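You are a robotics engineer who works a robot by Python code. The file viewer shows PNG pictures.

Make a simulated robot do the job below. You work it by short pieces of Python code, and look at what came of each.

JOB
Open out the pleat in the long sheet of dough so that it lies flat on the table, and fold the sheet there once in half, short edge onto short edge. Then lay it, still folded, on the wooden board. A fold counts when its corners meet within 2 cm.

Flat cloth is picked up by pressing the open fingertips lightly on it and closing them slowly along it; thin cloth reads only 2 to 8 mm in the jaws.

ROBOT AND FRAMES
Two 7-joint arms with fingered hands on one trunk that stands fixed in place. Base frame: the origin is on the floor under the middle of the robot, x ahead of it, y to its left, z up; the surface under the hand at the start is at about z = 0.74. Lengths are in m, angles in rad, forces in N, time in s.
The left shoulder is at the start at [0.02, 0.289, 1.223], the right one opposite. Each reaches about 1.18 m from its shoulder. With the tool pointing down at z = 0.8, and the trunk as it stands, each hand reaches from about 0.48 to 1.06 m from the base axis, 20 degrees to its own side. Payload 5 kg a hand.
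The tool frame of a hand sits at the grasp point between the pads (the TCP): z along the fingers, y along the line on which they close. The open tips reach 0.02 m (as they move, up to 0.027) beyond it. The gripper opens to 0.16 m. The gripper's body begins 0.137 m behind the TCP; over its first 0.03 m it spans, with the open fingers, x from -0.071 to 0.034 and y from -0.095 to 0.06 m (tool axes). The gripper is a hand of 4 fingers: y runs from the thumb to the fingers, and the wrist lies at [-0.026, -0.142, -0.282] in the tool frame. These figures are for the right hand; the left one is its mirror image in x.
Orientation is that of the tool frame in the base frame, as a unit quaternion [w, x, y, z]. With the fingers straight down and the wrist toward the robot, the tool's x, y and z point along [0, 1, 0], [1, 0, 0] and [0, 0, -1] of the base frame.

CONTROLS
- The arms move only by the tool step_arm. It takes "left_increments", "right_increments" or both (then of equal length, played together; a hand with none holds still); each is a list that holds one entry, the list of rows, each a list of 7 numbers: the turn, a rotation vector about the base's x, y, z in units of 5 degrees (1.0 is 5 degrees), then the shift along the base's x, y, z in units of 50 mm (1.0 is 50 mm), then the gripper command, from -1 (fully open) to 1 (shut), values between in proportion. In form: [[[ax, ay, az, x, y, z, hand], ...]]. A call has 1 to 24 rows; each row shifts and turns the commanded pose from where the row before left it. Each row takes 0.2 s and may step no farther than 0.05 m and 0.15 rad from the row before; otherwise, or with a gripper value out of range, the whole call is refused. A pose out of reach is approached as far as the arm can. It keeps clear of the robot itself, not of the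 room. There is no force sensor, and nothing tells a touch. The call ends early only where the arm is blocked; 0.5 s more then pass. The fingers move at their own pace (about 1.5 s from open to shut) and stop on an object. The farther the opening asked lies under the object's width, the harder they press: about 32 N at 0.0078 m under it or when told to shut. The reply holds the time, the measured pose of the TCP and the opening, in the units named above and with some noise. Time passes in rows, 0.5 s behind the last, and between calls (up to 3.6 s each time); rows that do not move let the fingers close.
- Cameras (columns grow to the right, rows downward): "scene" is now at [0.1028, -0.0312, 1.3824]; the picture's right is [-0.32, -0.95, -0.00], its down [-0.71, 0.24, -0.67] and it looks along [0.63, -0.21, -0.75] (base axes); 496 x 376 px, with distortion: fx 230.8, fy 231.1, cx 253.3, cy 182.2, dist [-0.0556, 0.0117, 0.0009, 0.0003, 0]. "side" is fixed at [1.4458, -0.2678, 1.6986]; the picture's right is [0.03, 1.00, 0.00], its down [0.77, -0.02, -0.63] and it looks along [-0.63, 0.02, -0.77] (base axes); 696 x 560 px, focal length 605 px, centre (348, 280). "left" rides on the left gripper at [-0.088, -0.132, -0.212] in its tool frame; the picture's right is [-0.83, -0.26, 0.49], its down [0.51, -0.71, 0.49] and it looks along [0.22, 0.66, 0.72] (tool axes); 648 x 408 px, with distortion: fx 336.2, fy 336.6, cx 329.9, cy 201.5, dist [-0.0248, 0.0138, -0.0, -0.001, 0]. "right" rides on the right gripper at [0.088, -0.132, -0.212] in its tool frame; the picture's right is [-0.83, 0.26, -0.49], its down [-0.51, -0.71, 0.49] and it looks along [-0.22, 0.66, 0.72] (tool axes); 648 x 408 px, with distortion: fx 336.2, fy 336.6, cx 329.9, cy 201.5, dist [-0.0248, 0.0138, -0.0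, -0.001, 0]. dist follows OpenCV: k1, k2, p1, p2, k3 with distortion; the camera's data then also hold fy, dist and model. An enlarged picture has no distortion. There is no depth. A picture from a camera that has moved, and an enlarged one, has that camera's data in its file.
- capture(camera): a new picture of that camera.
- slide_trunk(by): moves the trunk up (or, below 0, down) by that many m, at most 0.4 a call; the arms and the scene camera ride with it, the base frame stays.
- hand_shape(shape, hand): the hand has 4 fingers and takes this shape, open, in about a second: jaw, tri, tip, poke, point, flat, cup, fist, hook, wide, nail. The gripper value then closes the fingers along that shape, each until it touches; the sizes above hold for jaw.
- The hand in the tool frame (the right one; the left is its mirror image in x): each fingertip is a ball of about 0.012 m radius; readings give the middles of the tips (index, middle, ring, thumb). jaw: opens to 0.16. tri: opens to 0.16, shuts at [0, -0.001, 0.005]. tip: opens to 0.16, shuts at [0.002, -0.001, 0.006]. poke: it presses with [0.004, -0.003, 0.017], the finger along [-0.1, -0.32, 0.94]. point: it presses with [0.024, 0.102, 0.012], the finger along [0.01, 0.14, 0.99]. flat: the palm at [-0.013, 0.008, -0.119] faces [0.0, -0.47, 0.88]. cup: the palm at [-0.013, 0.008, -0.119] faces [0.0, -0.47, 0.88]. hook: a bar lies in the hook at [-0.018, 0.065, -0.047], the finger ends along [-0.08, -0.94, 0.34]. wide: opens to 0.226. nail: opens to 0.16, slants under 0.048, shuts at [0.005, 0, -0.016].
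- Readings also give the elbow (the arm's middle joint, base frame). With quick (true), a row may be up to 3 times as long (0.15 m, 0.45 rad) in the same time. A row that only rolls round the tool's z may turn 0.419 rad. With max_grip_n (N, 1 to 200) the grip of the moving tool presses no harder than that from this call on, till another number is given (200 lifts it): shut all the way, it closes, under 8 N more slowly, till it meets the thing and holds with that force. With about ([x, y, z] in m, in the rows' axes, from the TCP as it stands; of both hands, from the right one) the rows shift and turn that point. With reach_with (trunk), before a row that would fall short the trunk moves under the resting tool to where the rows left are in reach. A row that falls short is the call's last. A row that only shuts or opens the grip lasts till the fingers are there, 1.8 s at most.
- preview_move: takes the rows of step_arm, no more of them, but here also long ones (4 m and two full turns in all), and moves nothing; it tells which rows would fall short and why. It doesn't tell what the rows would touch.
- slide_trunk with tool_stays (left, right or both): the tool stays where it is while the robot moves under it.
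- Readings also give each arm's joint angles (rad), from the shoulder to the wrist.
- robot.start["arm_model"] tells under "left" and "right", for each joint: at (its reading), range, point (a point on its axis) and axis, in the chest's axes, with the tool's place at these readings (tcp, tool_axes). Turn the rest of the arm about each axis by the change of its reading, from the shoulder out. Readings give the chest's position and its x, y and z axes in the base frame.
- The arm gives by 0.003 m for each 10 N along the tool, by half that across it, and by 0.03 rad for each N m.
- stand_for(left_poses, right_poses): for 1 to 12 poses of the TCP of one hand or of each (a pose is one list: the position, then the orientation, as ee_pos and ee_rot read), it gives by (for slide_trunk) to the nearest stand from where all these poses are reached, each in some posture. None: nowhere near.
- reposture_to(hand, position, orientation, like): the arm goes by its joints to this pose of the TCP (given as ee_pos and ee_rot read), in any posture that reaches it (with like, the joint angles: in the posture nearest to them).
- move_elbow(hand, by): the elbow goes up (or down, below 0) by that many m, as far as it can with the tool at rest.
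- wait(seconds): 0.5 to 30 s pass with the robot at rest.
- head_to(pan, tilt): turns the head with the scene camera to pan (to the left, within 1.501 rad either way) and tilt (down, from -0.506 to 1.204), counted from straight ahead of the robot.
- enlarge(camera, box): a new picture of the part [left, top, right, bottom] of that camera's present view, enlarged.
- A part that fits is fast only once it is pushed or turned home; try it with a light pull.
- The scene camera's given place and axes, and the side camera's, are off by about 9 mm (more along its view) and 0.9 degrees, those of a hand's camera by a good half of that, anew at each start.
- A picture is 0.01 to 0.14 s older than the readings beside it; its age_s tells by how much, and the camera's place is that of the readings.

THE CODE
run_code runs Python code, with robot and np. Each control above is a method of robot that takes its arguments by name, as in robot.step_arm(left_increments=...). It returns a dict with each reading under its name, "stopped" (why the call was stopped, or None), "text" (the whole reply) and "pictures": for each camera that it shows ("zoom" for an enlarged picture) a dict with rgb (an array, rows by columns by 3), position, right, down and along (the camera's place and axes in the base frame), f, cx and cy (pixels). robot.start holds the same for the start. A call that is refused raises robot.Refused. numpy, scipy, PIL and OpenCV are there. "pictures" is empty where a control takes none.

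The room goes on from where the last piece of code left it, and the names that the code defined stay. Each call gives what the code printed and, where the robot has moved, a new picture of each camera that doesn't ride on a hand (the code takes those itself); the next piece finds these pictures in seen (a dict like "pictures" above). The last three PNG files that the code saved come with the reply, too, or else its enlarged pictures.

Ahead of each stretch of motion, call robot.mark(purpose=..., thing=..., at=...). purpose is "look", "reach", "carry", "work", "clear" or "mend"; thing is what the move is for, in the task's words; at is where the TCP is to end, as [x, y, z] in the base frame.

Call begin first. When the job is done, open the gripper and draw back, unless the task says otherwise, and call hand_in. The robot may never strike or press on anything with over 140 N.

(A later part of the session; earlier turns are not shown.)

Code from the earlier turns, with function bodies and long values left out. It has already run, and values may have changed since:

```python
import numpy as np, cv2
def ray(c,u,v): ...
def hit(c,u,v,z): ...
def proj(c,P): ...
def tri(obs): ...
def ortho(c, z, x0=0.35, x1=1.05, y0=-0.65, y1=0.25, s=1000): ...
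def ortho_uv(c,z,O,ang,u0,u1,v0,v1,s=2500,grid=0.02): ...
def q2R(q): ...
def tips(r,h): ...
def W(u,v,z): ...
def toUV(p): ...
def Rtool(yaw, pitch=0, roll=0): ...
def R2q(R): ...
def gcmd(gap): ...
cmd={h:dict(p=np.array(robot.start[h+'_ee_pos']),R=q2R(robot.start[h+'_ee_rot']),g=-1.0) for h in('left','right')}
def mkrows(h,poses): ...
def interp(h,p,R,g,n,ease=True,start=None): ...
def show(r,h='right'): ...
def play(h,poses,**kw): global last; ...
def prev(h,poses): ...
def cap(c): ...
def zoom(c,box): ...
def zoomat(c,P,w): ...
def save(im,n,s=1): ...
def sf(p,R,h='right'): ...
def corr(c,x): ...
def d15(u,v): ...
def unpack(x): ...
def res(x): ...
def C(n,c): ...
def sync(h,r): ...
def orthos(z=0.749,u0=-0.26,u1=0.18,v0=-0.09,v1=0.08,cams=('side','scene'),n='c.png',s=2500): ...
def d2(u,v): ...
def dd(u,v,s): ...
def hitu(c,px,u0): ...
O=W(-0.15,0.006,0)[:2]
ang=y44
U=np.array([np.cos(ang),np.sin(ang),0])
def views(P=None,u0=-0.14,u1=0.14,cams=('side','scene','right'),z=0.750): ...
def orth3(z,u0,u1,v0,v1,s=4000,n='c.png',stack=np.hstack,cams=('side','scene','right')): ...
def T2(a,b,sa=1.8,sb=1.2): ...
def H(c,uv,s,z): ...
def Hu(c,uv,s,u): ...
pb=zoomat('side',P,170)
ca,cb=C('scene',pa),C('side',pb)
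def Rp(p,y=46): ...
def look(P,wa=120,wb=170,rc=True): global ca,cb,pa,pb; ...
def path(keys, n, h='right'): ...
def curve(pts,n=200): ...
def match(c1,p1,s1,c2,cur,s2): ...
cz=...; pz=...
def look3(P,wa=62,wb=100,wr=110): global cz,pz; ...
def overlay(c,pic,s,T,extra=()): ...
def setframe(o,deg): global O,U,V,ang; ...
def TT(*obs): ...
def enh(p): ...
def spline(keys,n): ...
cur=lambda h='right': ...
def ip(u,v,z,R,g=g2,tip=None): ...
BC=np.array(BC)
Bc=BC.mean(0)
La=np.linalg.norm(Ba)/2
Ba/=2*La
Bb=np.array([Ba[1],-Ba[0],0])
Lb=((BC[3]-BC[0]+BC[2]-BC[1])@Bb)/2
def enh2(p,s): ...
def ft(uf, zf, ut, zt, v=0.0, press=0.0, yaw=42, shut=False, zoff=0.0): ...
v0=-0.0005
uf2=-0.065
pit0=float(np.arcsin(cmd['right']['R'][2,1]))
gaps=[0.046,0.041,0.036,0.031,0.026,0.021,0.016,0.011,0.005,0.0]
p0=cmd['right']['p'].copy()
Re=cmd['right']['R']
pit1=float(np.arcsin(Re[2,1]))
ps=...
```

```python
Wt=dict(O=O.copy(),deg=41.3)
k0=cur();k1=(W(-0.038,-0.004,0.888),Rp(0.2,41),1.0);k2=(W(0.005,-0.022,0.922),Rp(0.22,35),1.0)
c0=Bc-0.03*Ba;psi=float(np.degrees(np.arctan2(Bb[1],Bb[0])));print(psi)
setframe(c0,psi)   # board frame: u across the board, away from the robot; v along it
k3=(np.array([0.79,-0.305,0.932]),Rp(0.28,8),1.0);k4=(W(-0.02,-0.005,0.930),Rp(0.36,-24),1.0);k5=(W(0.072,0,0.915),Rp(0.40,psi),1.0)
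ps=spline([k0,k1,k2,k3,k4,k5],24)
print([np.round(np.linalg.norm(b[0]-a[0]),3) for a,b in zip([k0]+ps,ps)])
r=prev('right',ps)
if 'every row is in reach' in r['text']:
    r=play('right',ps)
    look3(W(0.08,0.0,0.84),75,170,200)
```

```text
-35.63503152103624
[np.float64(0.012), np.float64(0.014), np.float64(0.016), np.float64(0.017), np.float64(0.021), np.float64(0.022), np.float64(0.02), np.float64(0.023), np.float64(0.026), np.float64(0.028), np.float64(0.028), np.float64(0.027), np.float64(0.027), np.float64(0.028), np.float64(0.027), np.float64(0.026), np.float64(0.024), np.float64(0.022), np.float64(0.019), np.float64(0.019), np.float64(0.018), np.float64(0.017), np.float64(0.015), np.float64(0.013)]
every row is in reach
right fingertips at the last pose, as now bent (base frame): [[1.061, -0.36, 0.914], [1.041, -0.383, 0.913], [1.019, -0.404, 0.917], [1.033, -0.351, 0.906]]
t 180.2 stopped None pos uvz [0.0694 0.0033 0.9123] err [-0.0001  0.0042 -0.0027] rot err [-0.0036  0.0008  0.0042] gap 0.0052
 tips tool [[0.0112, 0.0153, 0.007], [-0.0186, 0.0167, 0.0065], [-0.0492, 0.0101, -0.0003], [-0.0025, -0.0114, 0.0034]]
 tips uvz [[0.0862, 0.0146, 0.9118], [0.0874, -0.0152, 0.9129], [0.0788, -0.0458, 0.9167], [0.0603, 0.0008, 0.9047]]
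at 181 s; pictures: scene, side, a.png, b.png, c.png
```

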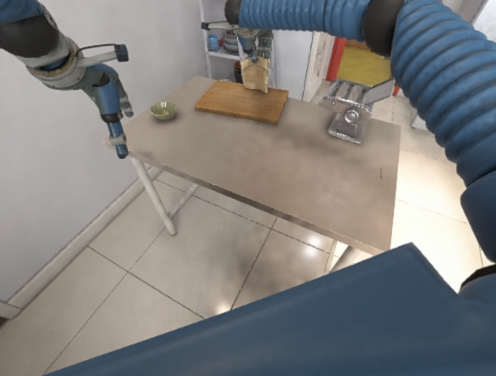

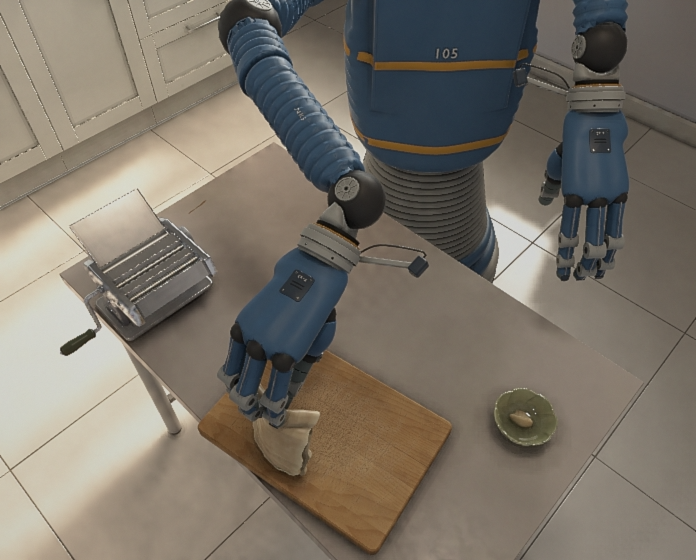

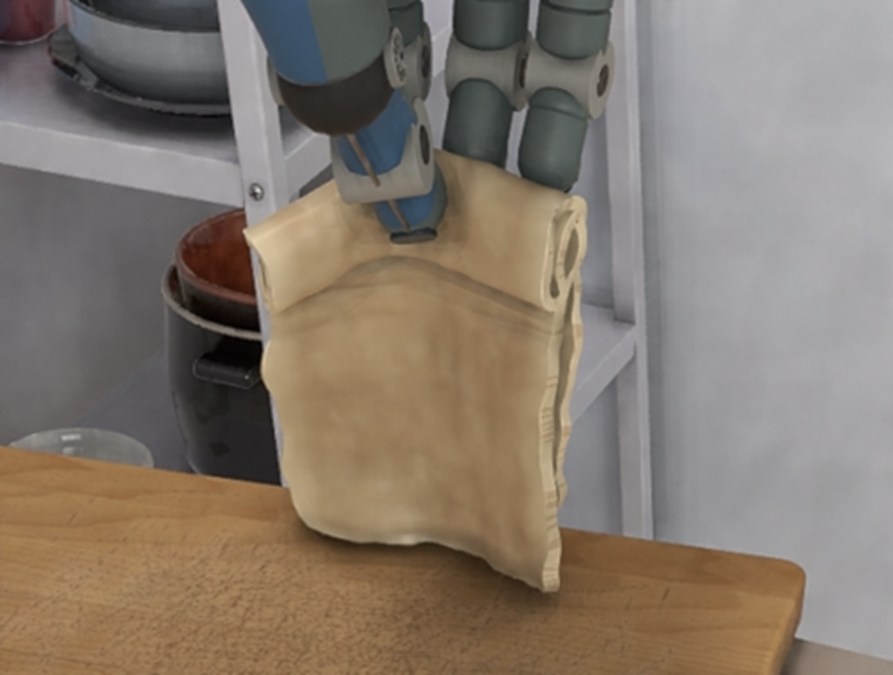

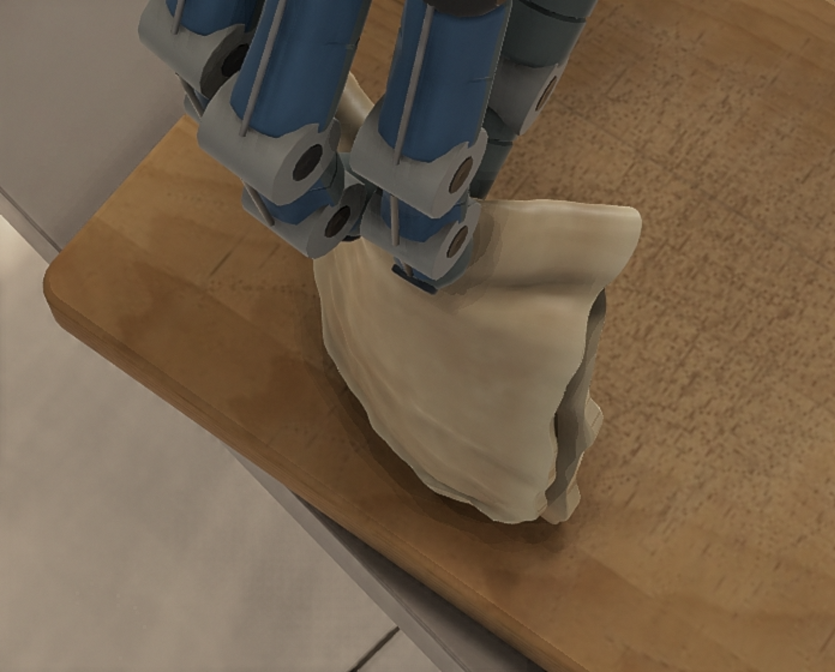

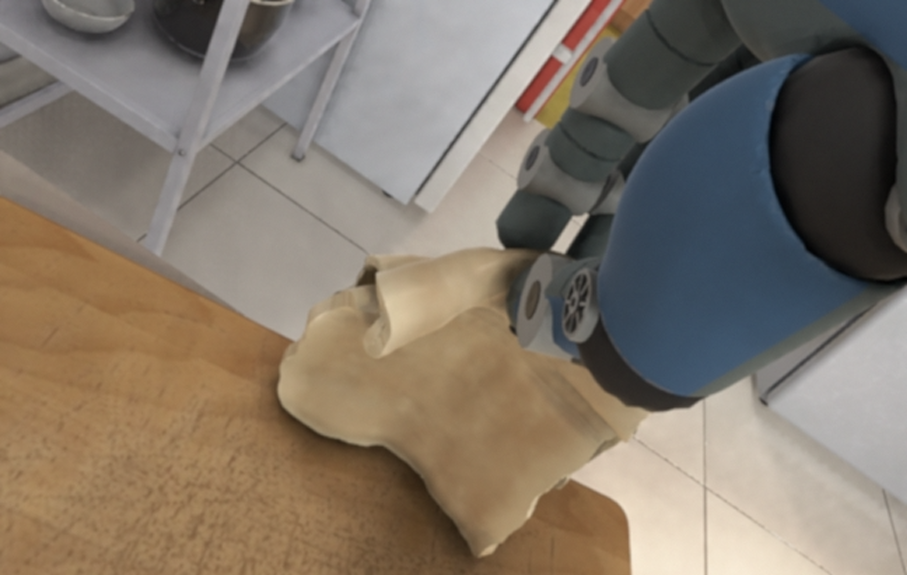

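```python
print('lower -v corner',TT((ca,(548,590),1.8),(cz,(482,555),1.4)))
print('lower +v corner',TT((ca,(310,525),1.8),(cz,(285,400),1.4)),TT((ca,(305,520),1.8),(cb,(563,520),1.2)))
print('lower mid',TT((ca,(420,543),1.8),(cz,(385,447),1.4)))
print('nose +v',TT((ca,(275,312),1.8),(cz,(375,357),1.4)))
print('ridge +v',TT((ca,(247,232),1.8),(cb,(637,212),1.2)))
for z in (0.775,0.785,0.795): print(z,[H(cb,q,1.2,z) for q in [(510,522),(440,492),(372,420),(325,345),(563,520)]])
print(toUV(BC))
ps2=zoomat('side',W(0.085,0.02,0.79),110);save(enh2(ps2,1.2),'b.png')
pl=cap('left');q=proj(pl,W(0.07,0,0.83))[0];print(q)
pzl=zoom('left',[max(0,q[0]-80),max(0,q[1]-50),min(648,q[0]+80),max(100,q[1]+50)]) if 0<q[0]<660 and -40<q[1]<408 else pl
save(pzl,'a.png',1.4)
```

```text
lower -v corner (array([ 0.0523, -0.058 ,  0.7762]), [0.0004, 0.0004])
lower +v corner (array([0.081 , 0.0471, 0.7733]), [0.0008, 0.0008]) (array([0.0903, 0.0526, 0.7697]), [0.0004, 0.0004])
lower mid (array([ 0.0778, -0.0009,  0.7758]), [0.0025, 0.0025])
nose +v (array([0.0303, 0.0416, 0.8758]), [0.0003, 0.0003])
ridge +v (array([0.0386, 0.0524, 0.8987]), [0.0018, 0.0018])
0.775 [array([0.102 , 0.0401, 0.775 ]), array([0.1068, 0.0153, 0.775 ]), array([ 0.1002, -0.0182,  0.775 ]), array([ 0.0886, -0.0477,  0.775 ]), array([0.092 , 0.0537, 0.775 ])]
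0.785 [array([0.1047, 0.043 , 0.785 ]), array([0.1094, 0.0186, 0.785 ]), array([ 0.1029, -0.0146,  0.785 ]), array([ 0.0914, -0.0438,  0.785 ]), array([0.0948, 0.0566, 0.785 ])]
0.795 [array([0.1074, 0.046 , 0.795 ]), array([0.1121, 0.0218, 0.795 ]), array([ 0.1056, -0.011 ,  0.795 ]), array([ 0.0943, -0.0398,  0.795 ]), array([0.0976, 0.0594, 0.795 ])]
[[-0.1224 -0.1502  0.7636]
 [-0.1226  0.2081  0.7644]
 [ 0.1226  0.2096  0.7656]
 [ 0.1224 -0.1475  0.7669]]
[ 606.8849 -116.3253]
at 181 s; pictures: b.png, a.png
```

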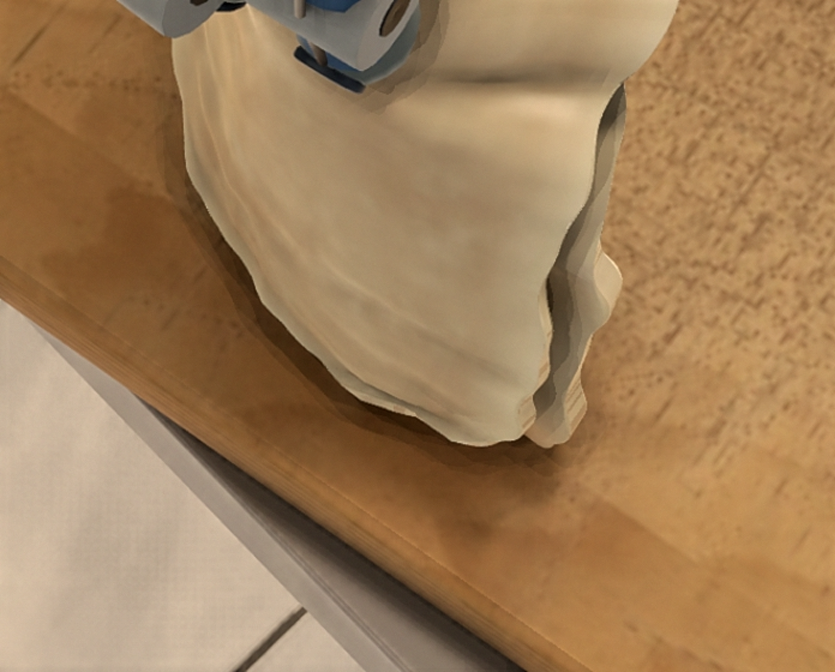

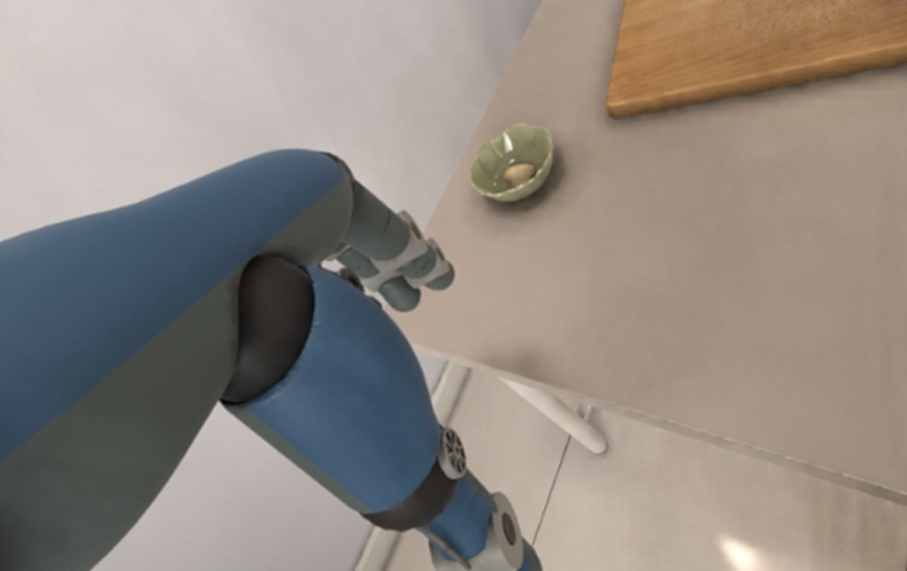

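```python
vb=-0.003
pts=[(0.081,0.921,0.44),(0.095,0.925,0.49),(0.106,0.921,0.52),(0.104,0.911,0.50),(0.094,0.903,0.47),(0.081,0.897,0.44),(0.067,0.891,0.41),(0.053,0.882,0.38),(0.040,0.870,0.34),(0.028,0.856,0.30),(0.018,0.844,0.26),(0.011,0.836,0.23)]
ps=[(W(u,vb,z),Rp(p,psi+(2 if i>1 else 1)),1.0) for i,(u,z,p) in enumerate(pts)]
r=prev('right',ps)
if 'every row is in reach' in r['text']:
    r=play('right',ps)
    look3(W(0.045,0.0,0.79),62,170,200)
```

```text
every row is in reach
right fingertips at the last pose, as now bent (base frame): [[1.007, -0.324, 0.831], [0.992, -0.35, 0.831], [0.969, -0.371, 0.837], [0.978, -0.321, 0.829]]
t 183.6 stopped None pos uvz [ 0.0081 -0.0004  0.834 ] err [-0.0009  0.0038 -0.002 ] rot err [-0.0077  0.0016  0.0057] gap 0.0054
 tips tool [[0.0107, 0.0152, 0.0056], [-0.0186, 0.0167, 0.0065], [-0.0492, 0.0101, -0.0003], [-0.002, -0.0121, 0.0038]]
 tips uvz [[0.0237, 0.0109, 0.832], [0.0265, -0.0183, 0.8317], [0.0198, -0.0492, 0.837], [-0.0028, -0.0029, 0.8275]]
at 184 s; pictures: scene, side, a.png, b.png, c.png
```

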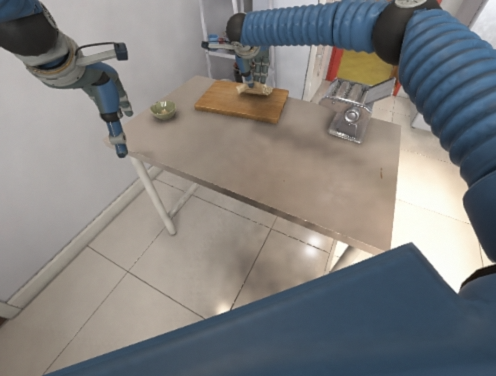

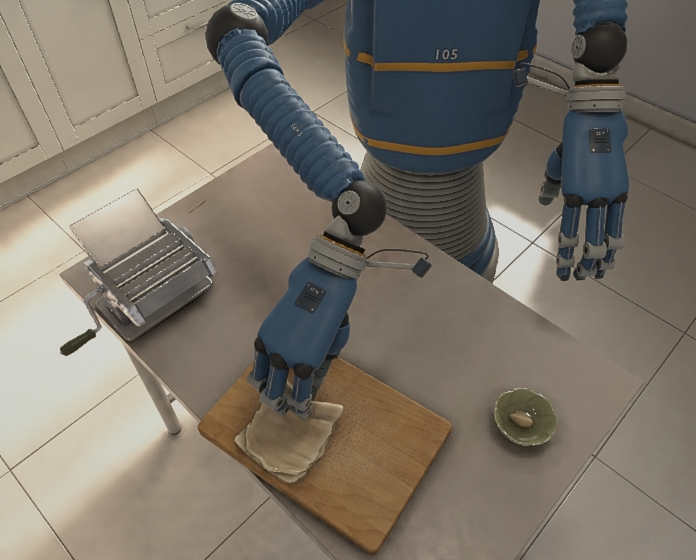

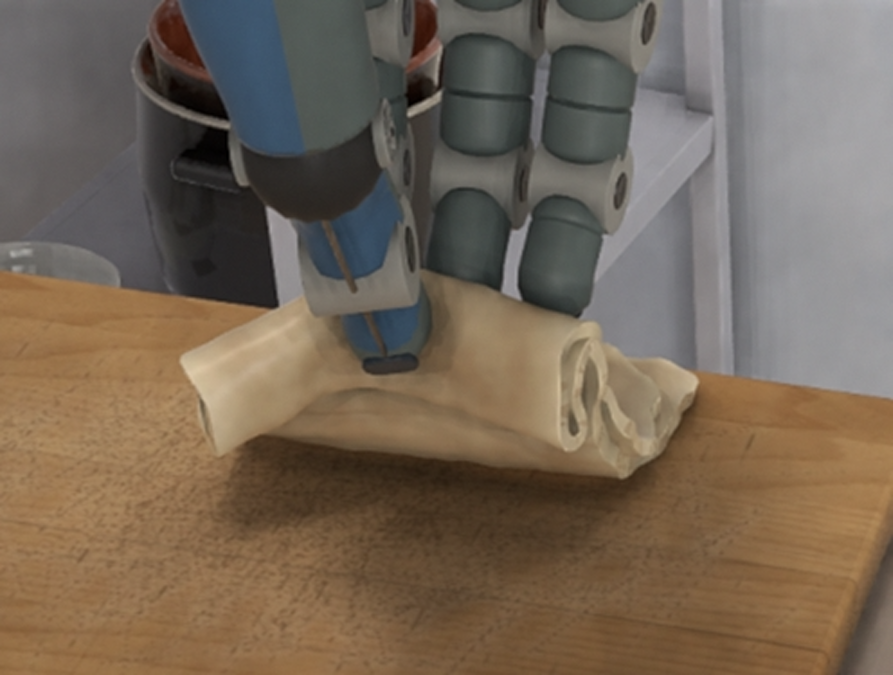

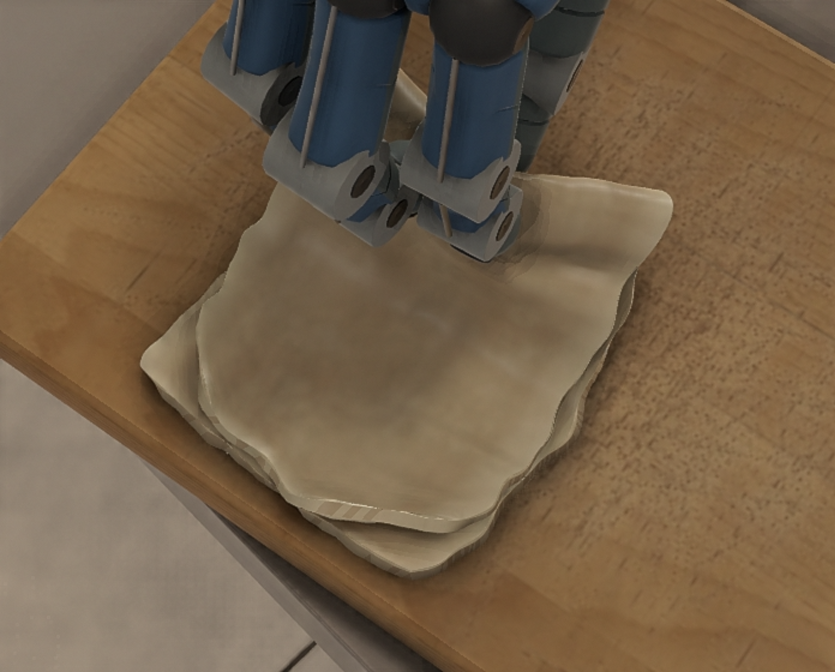

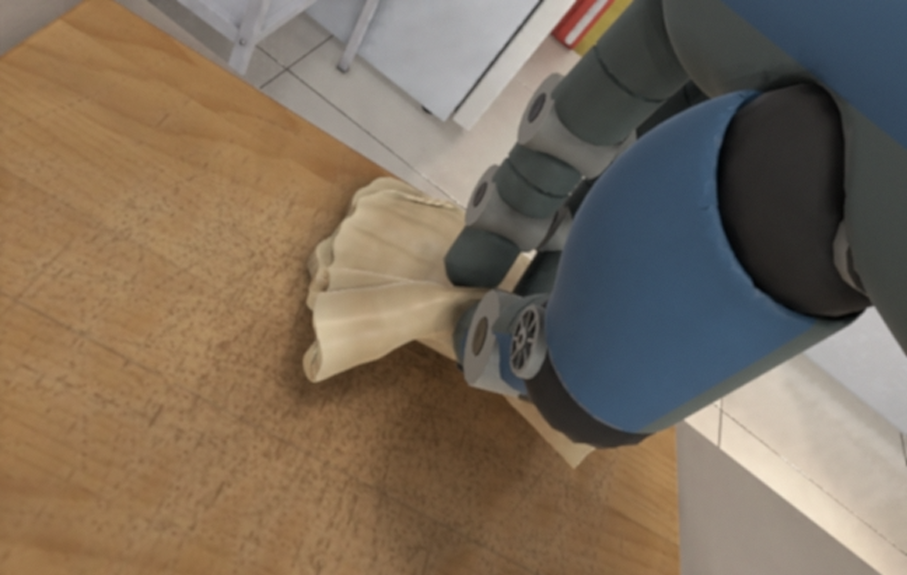

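```python
pz_=zoomat('side',W(0.075,0,0.772),150);cq=C('side',pz_)
save(ortho_uv(cq,0.770,O,ang,0.0,0.13,-0.085,0.085,s=5000),'c.png')
save(enh2(pz_,1.2),'b.png')
pa=zoomat('scene',W(0.02,-0.06,0.795),30);ca=C('scene',pa);save(enh2(pa,1.8),'a.png')
```

```text
at 184 s; pictures: c.png, b.png, a.png
```

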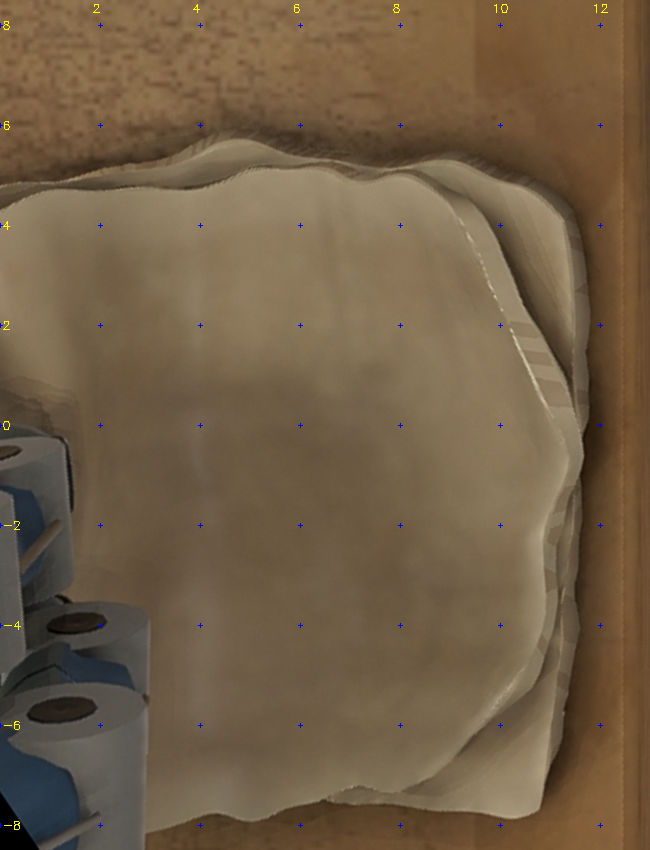

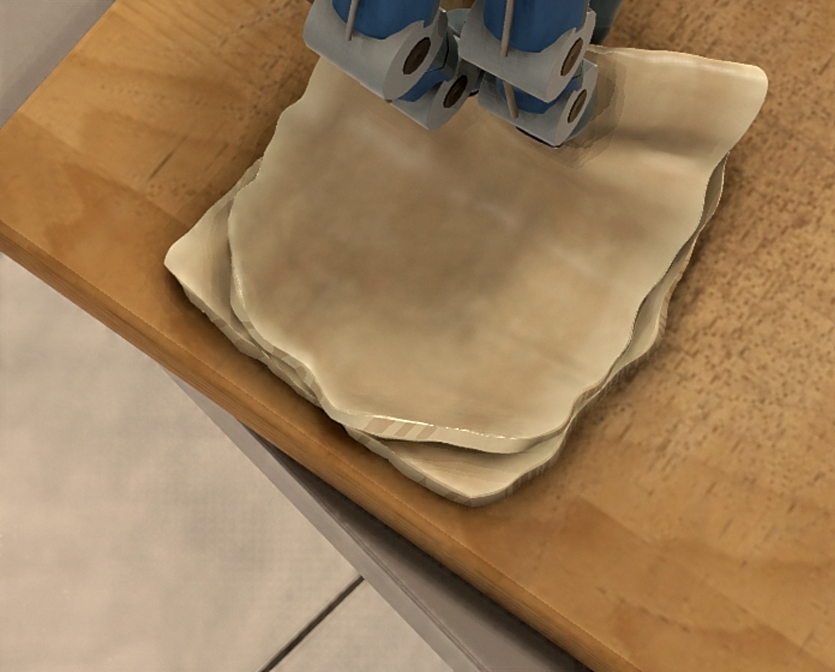

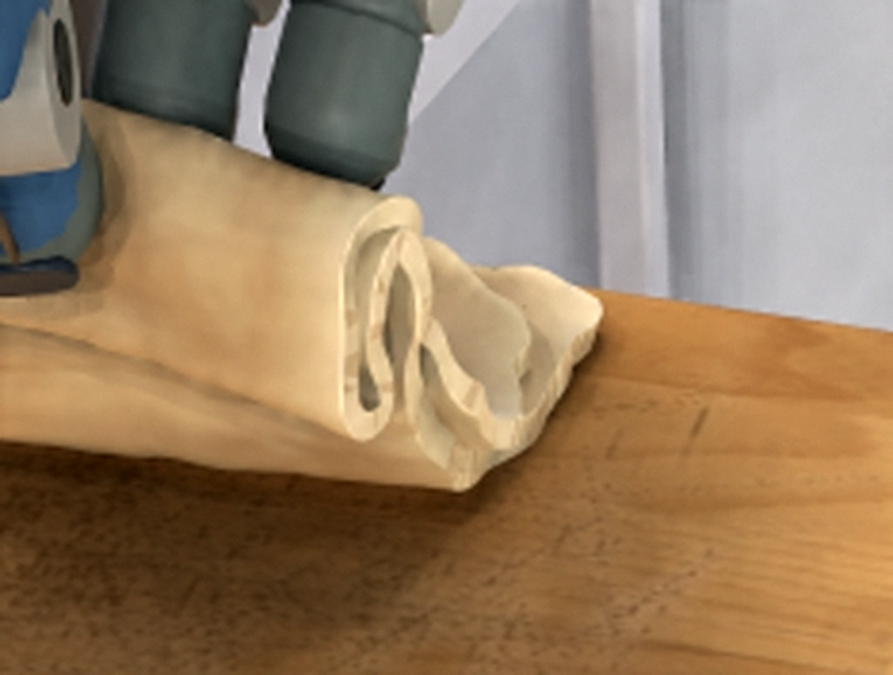

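```python
pts=[(0.016,0.843,0.23),(0.026,0.857,0.24),(0.038,0.873,0.25),(0.049,0.887,0.26),(0.057,0.897,0.27),(0.061,0.902,0.27)]
ps=[(W(u,vb,z),Rp(p,psi+2),1.0) for (u,z,p) in pts]
r=prev('right',ps)
def lookb(P=None):
    global pa,pb,ca,cb,pz,cz
    P=W(0.08,-0.01,0.79) if P is None else P
    pa=zoomat('scene',P,50);pb=zoomat('side',P,150);ca,cb=C('scene',pa),C('side',pb)
    pr=cap('right');q=proj(pr,P)[0];wr=130;hr=wr*408/648
    l=np.clip(q[0]-wr,0,648-2*wr);t=np.clip(q[1]-hr,0,408-2*hr)
    pz=zoom('right',[l,t,l+2*wr,t+2*hr]);cz=C('right',pz)
    save(enh2(pa,1.8),'a.png');save(enh2(pb,1.2),'b.png');save(enh2(pz,1.4),'c.png')
if 'every row is in reach' in r['text']:
    robot.mark(purpose='mend',thing='folded dough sheet',at=list(ps[-1][0]))
    r=play('right',ps)
    lookb()
```

```text
every row is in reach
right fingertips at the last pose, as now bent (base frame): [[1.048, -0.353, 0.898], [1.032, -0.379, 0.898], [1.009, -0.4, 0.903], [1.018, -0.35, 0.894]]
t 185.4 stopped None pos uvz [ 0.059  -0.0017  0.8978] err [-0.0008  0.0022 -0.0042] rot err [0.0031 0.0055 0.0012] gap 0.0052
 tips tool [[0.0107, 0.0152, 0.0056], [-0.0186, 0.0167, 0.0065], [-0.0492, 0.0101, -0.0003], [-0.002, -0.0121, 0.0038]]
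 tips uvz [[0.0748, 0.0096, 0.8964], [0.0775, -0.0196, 0.8959], [0.0705, -0.0505, 0.9007], [0.0484, -0.0041, 0.891]]
at 186 s; pictures: scene, side, a.png, b.png, c.png
```

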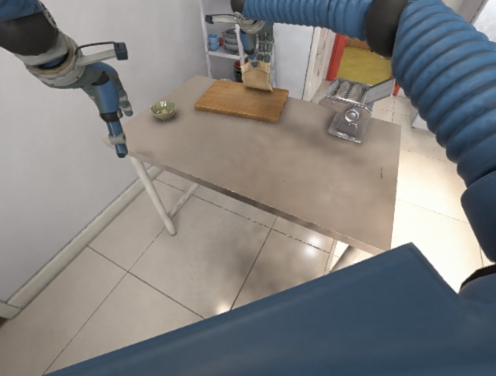

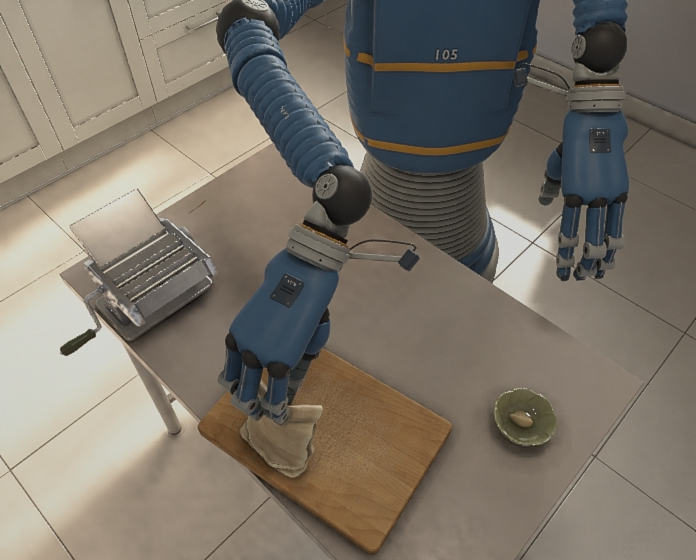

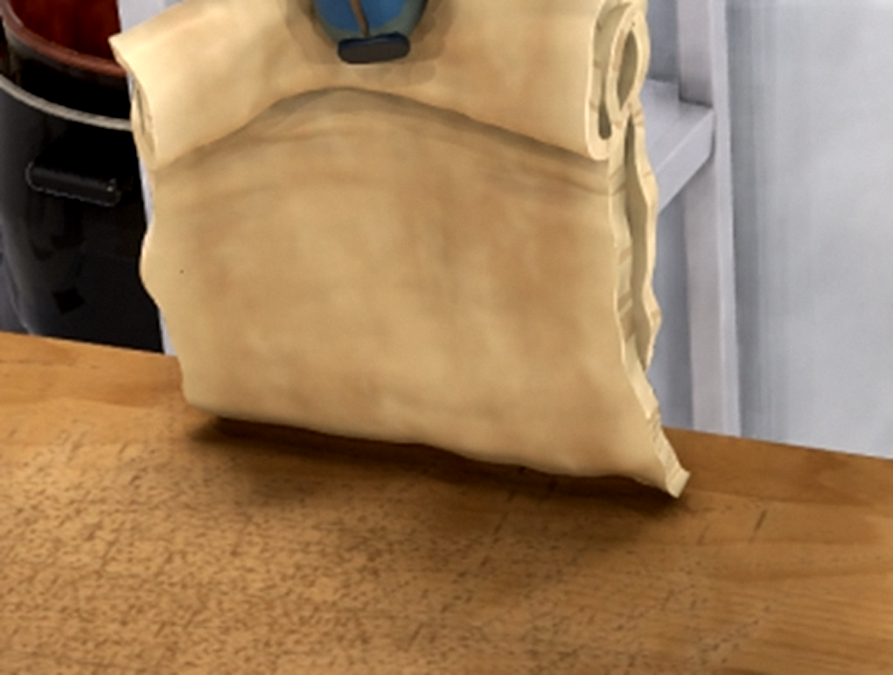

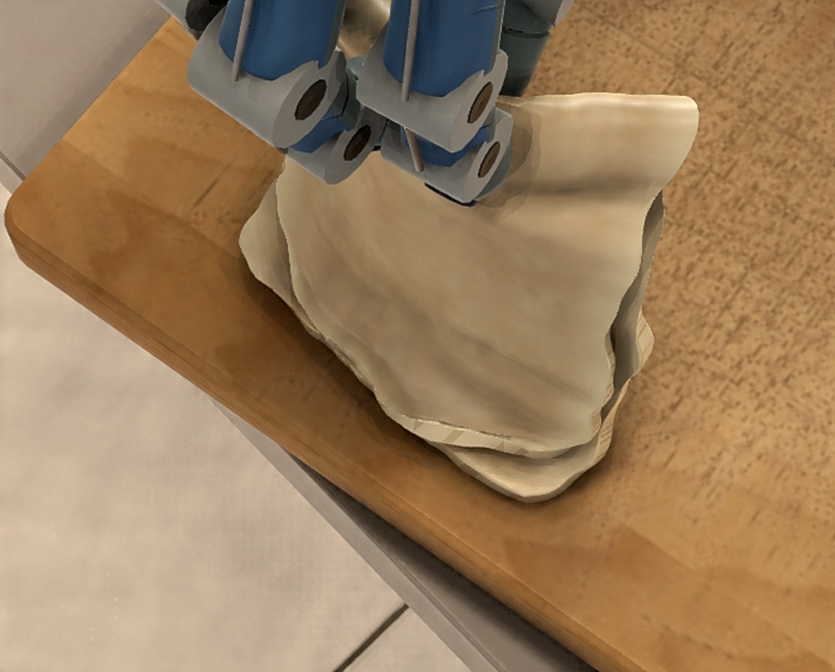

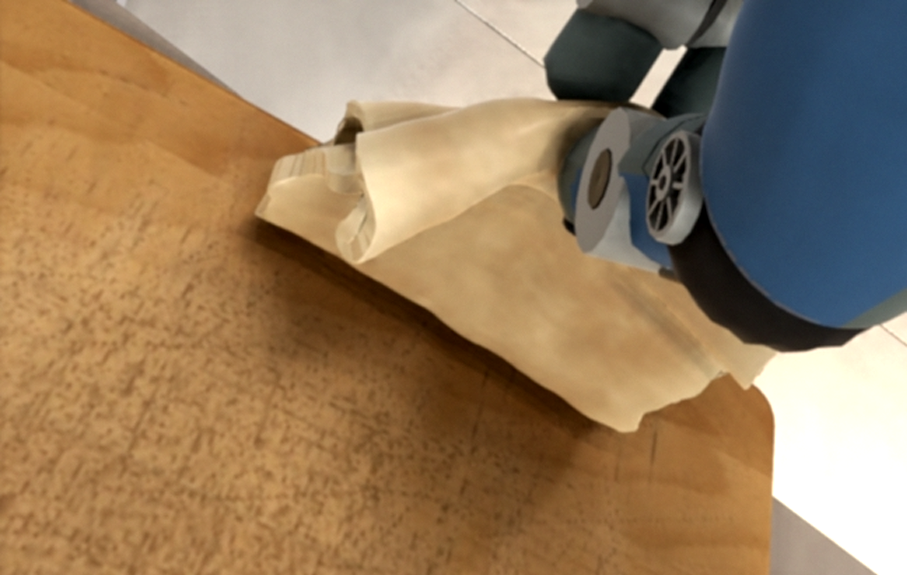

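```python
for yw in (psi,psi+8):
  for v in (-0.02,-0.04,-0.055):
    row=[]
    for u in (0.045,0.055,0.065,0.075):
        best=None
        for pit in (-0.15,-0.1,-0.05,0,0.05,0.1,0.15,0.2,0.25):
            t=sf(W(u,v,0.787),Rp(pit,yw))
            if 'None' not in t: best=(pit,t[4:]);break
        row.append(best)
    print(round(yw),v,row)
```

```text
-36 -0.02 [(0.2, '0.0'), (0.25, '0.0'), None, None]
-36 -0.04 [(0.15, '0.0'), (0.15, '0.0'), (0.2, '0.0'), (0.25, '0.0')]
-36 -0.055 [(0.1, '0.0'), (0.15, '0.0'), (0.15, '0.0'), (0.2, '0.0')]
-28 -0.02 [(0.15, '0.0'), (0.2, '0.0'), (0.2, '0.0'), (0.25, '0.0')]
-28 -0.04 [(0.1, '0.0'), (0.15, '0.0'), (0.15, '0.0'), (0.2, '0.0')]
-28 -0.055 [(0.05, '0.0'), (0.1, '0.0'), (0.15, '0.0'), (0.15, '0.0')]
at 186 s; pictures: scene, side
```

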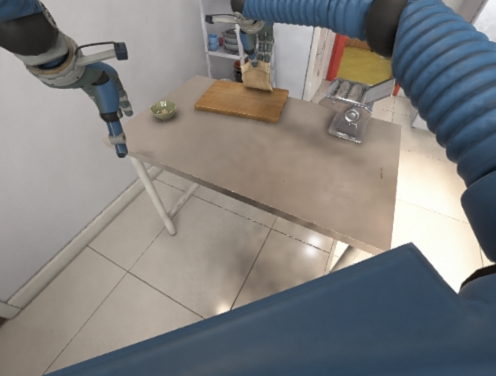

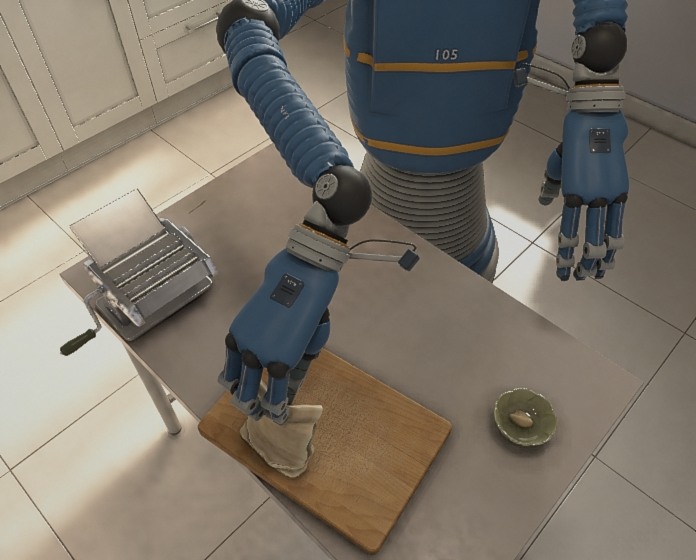

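```python
for ps_i,a,b in [(28,-0.04,-0.004),(35,-0.045,-0.01),(42,-0.05,-0.02),(50,-0.055,-0.03)]:
  d=np.array([np.cos(np.radians(ps_i)),np.sin(np.radians(ps_i)),0]);n=np.array([-d[1],d[0],0])
  c=Bc+a*Ba+b*Bb;c[2]=0
  cor=np.array([c+i*0.088*d+j*0.065*n for i in(-1,1) for j in (-1,1)])-[Bc[0],Bc[1],0]
  mb=Lb/2-abs(cor@Bb).max();ma=La/2-abs(cor@Ba).max()
  def minp(p,roll,pits=(-0.2,-0.1,0,0.1,0.2,0.3,0.4,0.5,0.6,0.7)):
    for pit in pits:
        t=sf(p,Rtool(np.radians(ps_i),pit,roll))
        if 'None' not in t: return pit,t[4:]
  print(ps_i,'margins %.3f %.3f'%(ma,mb),'land',[minp(c+0.055*d+[0,0,0.905],ro) for ro in (0,-0.15)],'nose',minp(c-0.05*d+[0,0,0.787],0))
  print('   tip',[(ro,minp(c+0.075*d+[0,0,0.787],ro)) for ro in (-0.2,-0.35,-0.5,-0.65)],'high',[minp(c+0.01*d+[0,0,0.90],ro) for ro in (-0.35,-0.5)])
```

```text
28 margins 0.031 0.021 land [(0.4, '0.0'), (0.3, '0.0')] nose (0, '0.0')
   tip [(-0.2, (0.3, '0.0')), (-0.35, (0.2, '0.0')), (-0.5, (0.1, '0.0')), (-0.65, (0.1, '0.0'))] high [(0, '0.0'), (-0.1, '0.0')]
35 margins 0.029 0.022 land [(0.5, '0.0'), (0.3, '0.0')] nose (0.1, '0.0')
   tip [(-0.2, (0.3, '0.0')), (-0.35, (0.2, '0.0')), (-0.5, (0.1, '0.0')), (-0.65, (0, '0.0'))] high [(-0.1, '0.1'), (-0.2, '0.1')]
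42 margins 0.029 0.020 land [(0.6, '0.0'), (0.3, '0.0')] nose (0.1, '0.0')
   tip [(-0.2, (0.3, '0.0')), (-0.35, (0.1, '0.0')), (-0.5, (0, '0.0')), (-0.65, (-0.1, '0.0'))] high [(-0.1, '0.0'), (-0.2, '0.0')]
50 margins 0.031 0.021 land [None, (0.3, '0.0')] nose (0.3, '0.0')
   tip [(-0.2, (0.3, '0.0')), (-0.35, (0.1, '0.0')), (-0.5, (-0.1, '0.0')), (-0.65, (-0.2, '0.0'))] high [(-0.1, '0.0'), (-0.2, '0.0')]
at 186 s; pictures: scene, side
```

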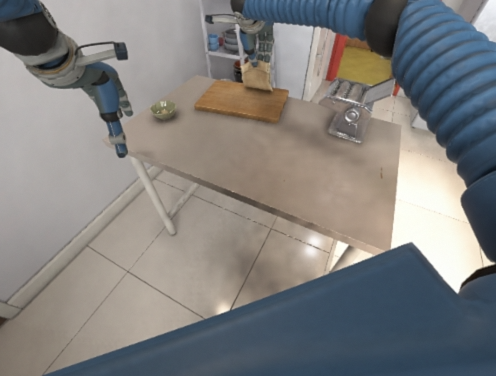

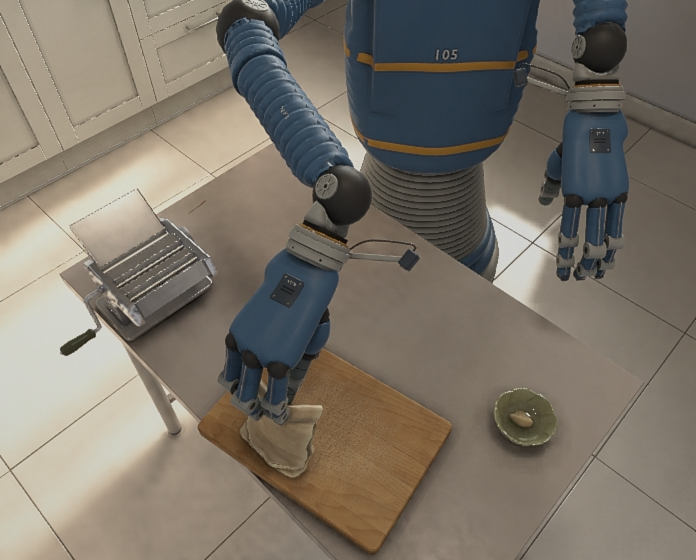

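```python
k0=cur();k1=(W(0.060,-0.002,0.922),Rp(0.32,psi+6),1.0)
psi2=40.0;cB=Bc-0.046*Ba-0.017*Bb
setframe(cB,psi2)
cor=np.array([W(-0.092,0.066,0),W(-0.092,-0.066,0),W(0.082,0.064,0),W(0.082,-0.066,0),W(0.097,0,0)])-[Bc[0],Bc[1],0]
print('margins',np.round(La/2-abs(cor@Ba),3),np.round(Lb/2-abs(cor@Bb),3),np.round(toUV(k1[0]),3))
def RR(p,y=None,ro=0.0): return Rtool(np.radians(psi2 if y is None else y),p,ro)
k2=(0.5*(k1[0]+W(0.046,0.004,0.922)),RR(0.42,5,-0.02),1.0);k3=(W(0.046,0.004,0.912),RR(0.5,psi2+2,-0.06),1.0)
psA=spline([k0,k1,k2,k3],4)[:0]
# turn evenly while the ends are clear
n=13;psA=[(k0[0]+(k1[0]-k0[0])*t,Rp(0.27+0.05*t,psi+2+4*t),1.0) for t in (0.45,1.0)]
for i in range(1,n+1):
    t=i/n;s=0.6*t+0.4*(0.5-0.5*np.cos(np.pi*t))
    p=k1[0]+(k3[0]-k1[0])*s;p[2]=0.922-0.010*s**3
    psA.append((p,RR(0.32+0.18*s,psi+6+(psi2+2-psi-6)*s,-0.06*s),1.0))
pts=[(0.041,0.900,0.48),(0.033,0.889,0.44),(0.022,0.877,0.40),(0.009,0.864,0.35),(-0.006,0.850,0.30),(-0.021,0.836,0.24),(-0.034,0.823,0.18),(-0.043,0.813,0.13),(-0.047,0.807,0.10)]
psB=[(W(u,0.004,z),RR(p,psi2+2,-0.06),1.0) for u,z,p in pts]
r=prev('right',psA+psB)
if 'every row is in reach' in r['text']:
    robot.mark(purpose='carry',thing='folded dough sheet',at=list(psB[-1][0]))
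    r=play('right',psA+psB)
    look3(W(0.0,0.0,0.785),70,190,200)
```

```text
margins [0.06  0.027 0.13  0.162 0.131] [0.019 0.098 0.064 0.055 0.115] [ 0.033 -0.071  0.922]
every row is in reach
right fingertips at the last pose, as now bent (base frame): [[0.923, -0.328, 0.8], [0.944, -0.349, 0.801], [0.959, -0.376, 0.809], [0.912, -0.356, 0.801]]
t 190.9 stopped None pos uvz [-0.0475  0.0073  0.8035] err [-0.0025  0.0022 -0.0035] rot err [ 0.0044 -0.0027  0.0007] gap 0.0053
 tips tool [[0.0105, 0.016, 0.0073], [-0.0187, 0.0132, 0.0049], [-0.0492, 0.0101, -0.0003], [0.0023, -0.011, 0.0037]]
 tips uvz [[-0.0311, 0.0179, 0.7973], [-0.0333, -0.0112, 0.8011], [-0.0361, -0.0414, 0.8077], [-0.0581, 0.009, 0.7985]]
at 191 s; pictures: scene, side, a.png, b.png, c.png
```

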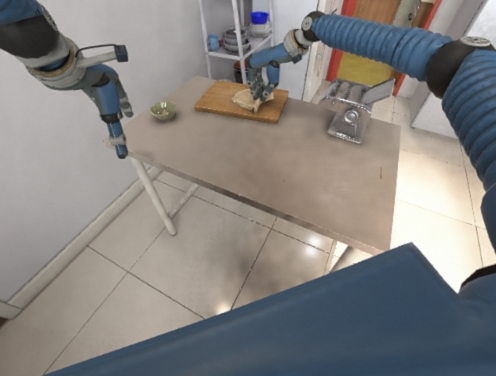

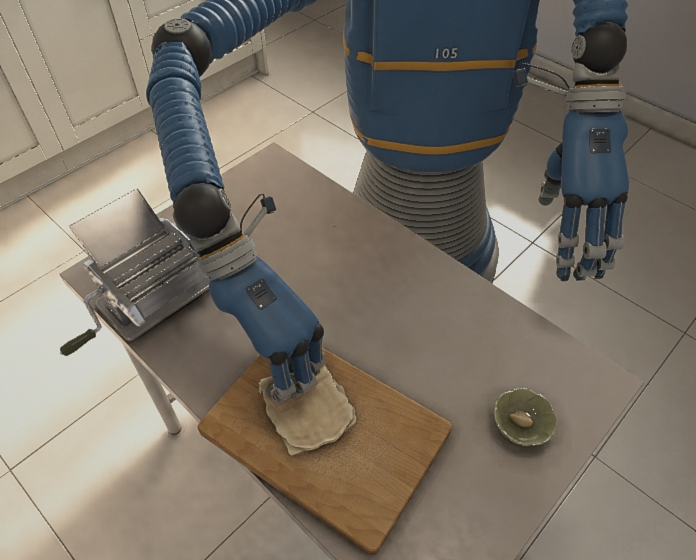

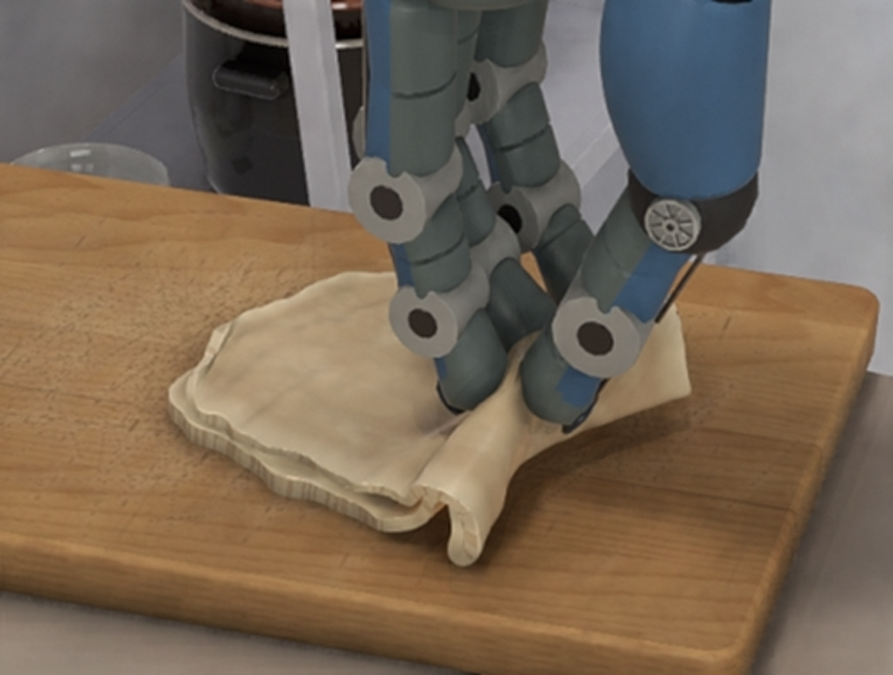

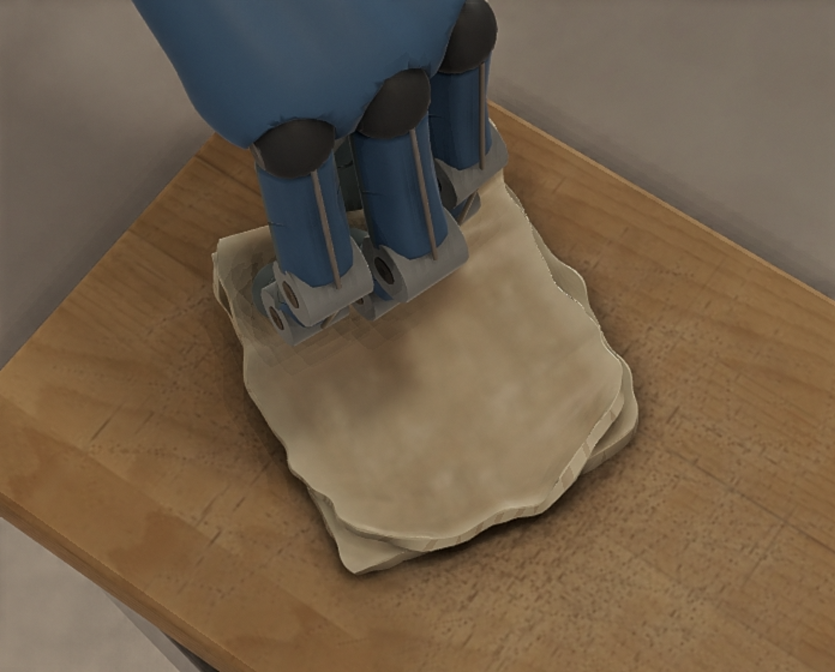

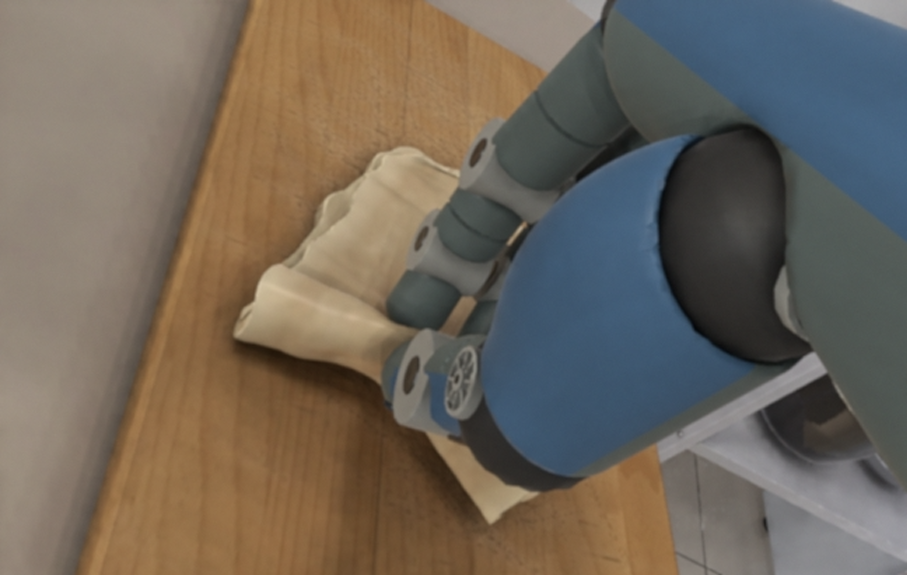

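```python
pz_=zoomat('side',W(0.075,0,0.772),150);cq=C('side',pz_)
pq=zoomat('scene',W(0.07,0,0.772),45);cq2=C('scene',pq)
save(np.hstack([ortho_uv(cq,0.7715,O,ang,0.0,0.12,-0.085,0.085,s=5500),ortho_uv(cq2,0.7715,O,ang,0.0,0.12,-0.085,0.085,s=5500)]),'c.png')
save(enh2(pz_,1.2),'b.png');save(enh2(pq,1.8),'a.png')
print('nose +v',TT((ca,(462,565),1.8),(cz,(238,336),1.4)),'nose -v',TT((ca,(690,392),1.8),(cz,(492,522),1.4)))
```

```text
nose +v (array([-0.0551,  0.0659,  0.7631]), [0.0022, 0.0022]) nose -v (array([-0.0754, -0.0495,  0.7756]), [0.0012, 0.0012])
at 191 s; pictures: c.png, b.png, a.png
```

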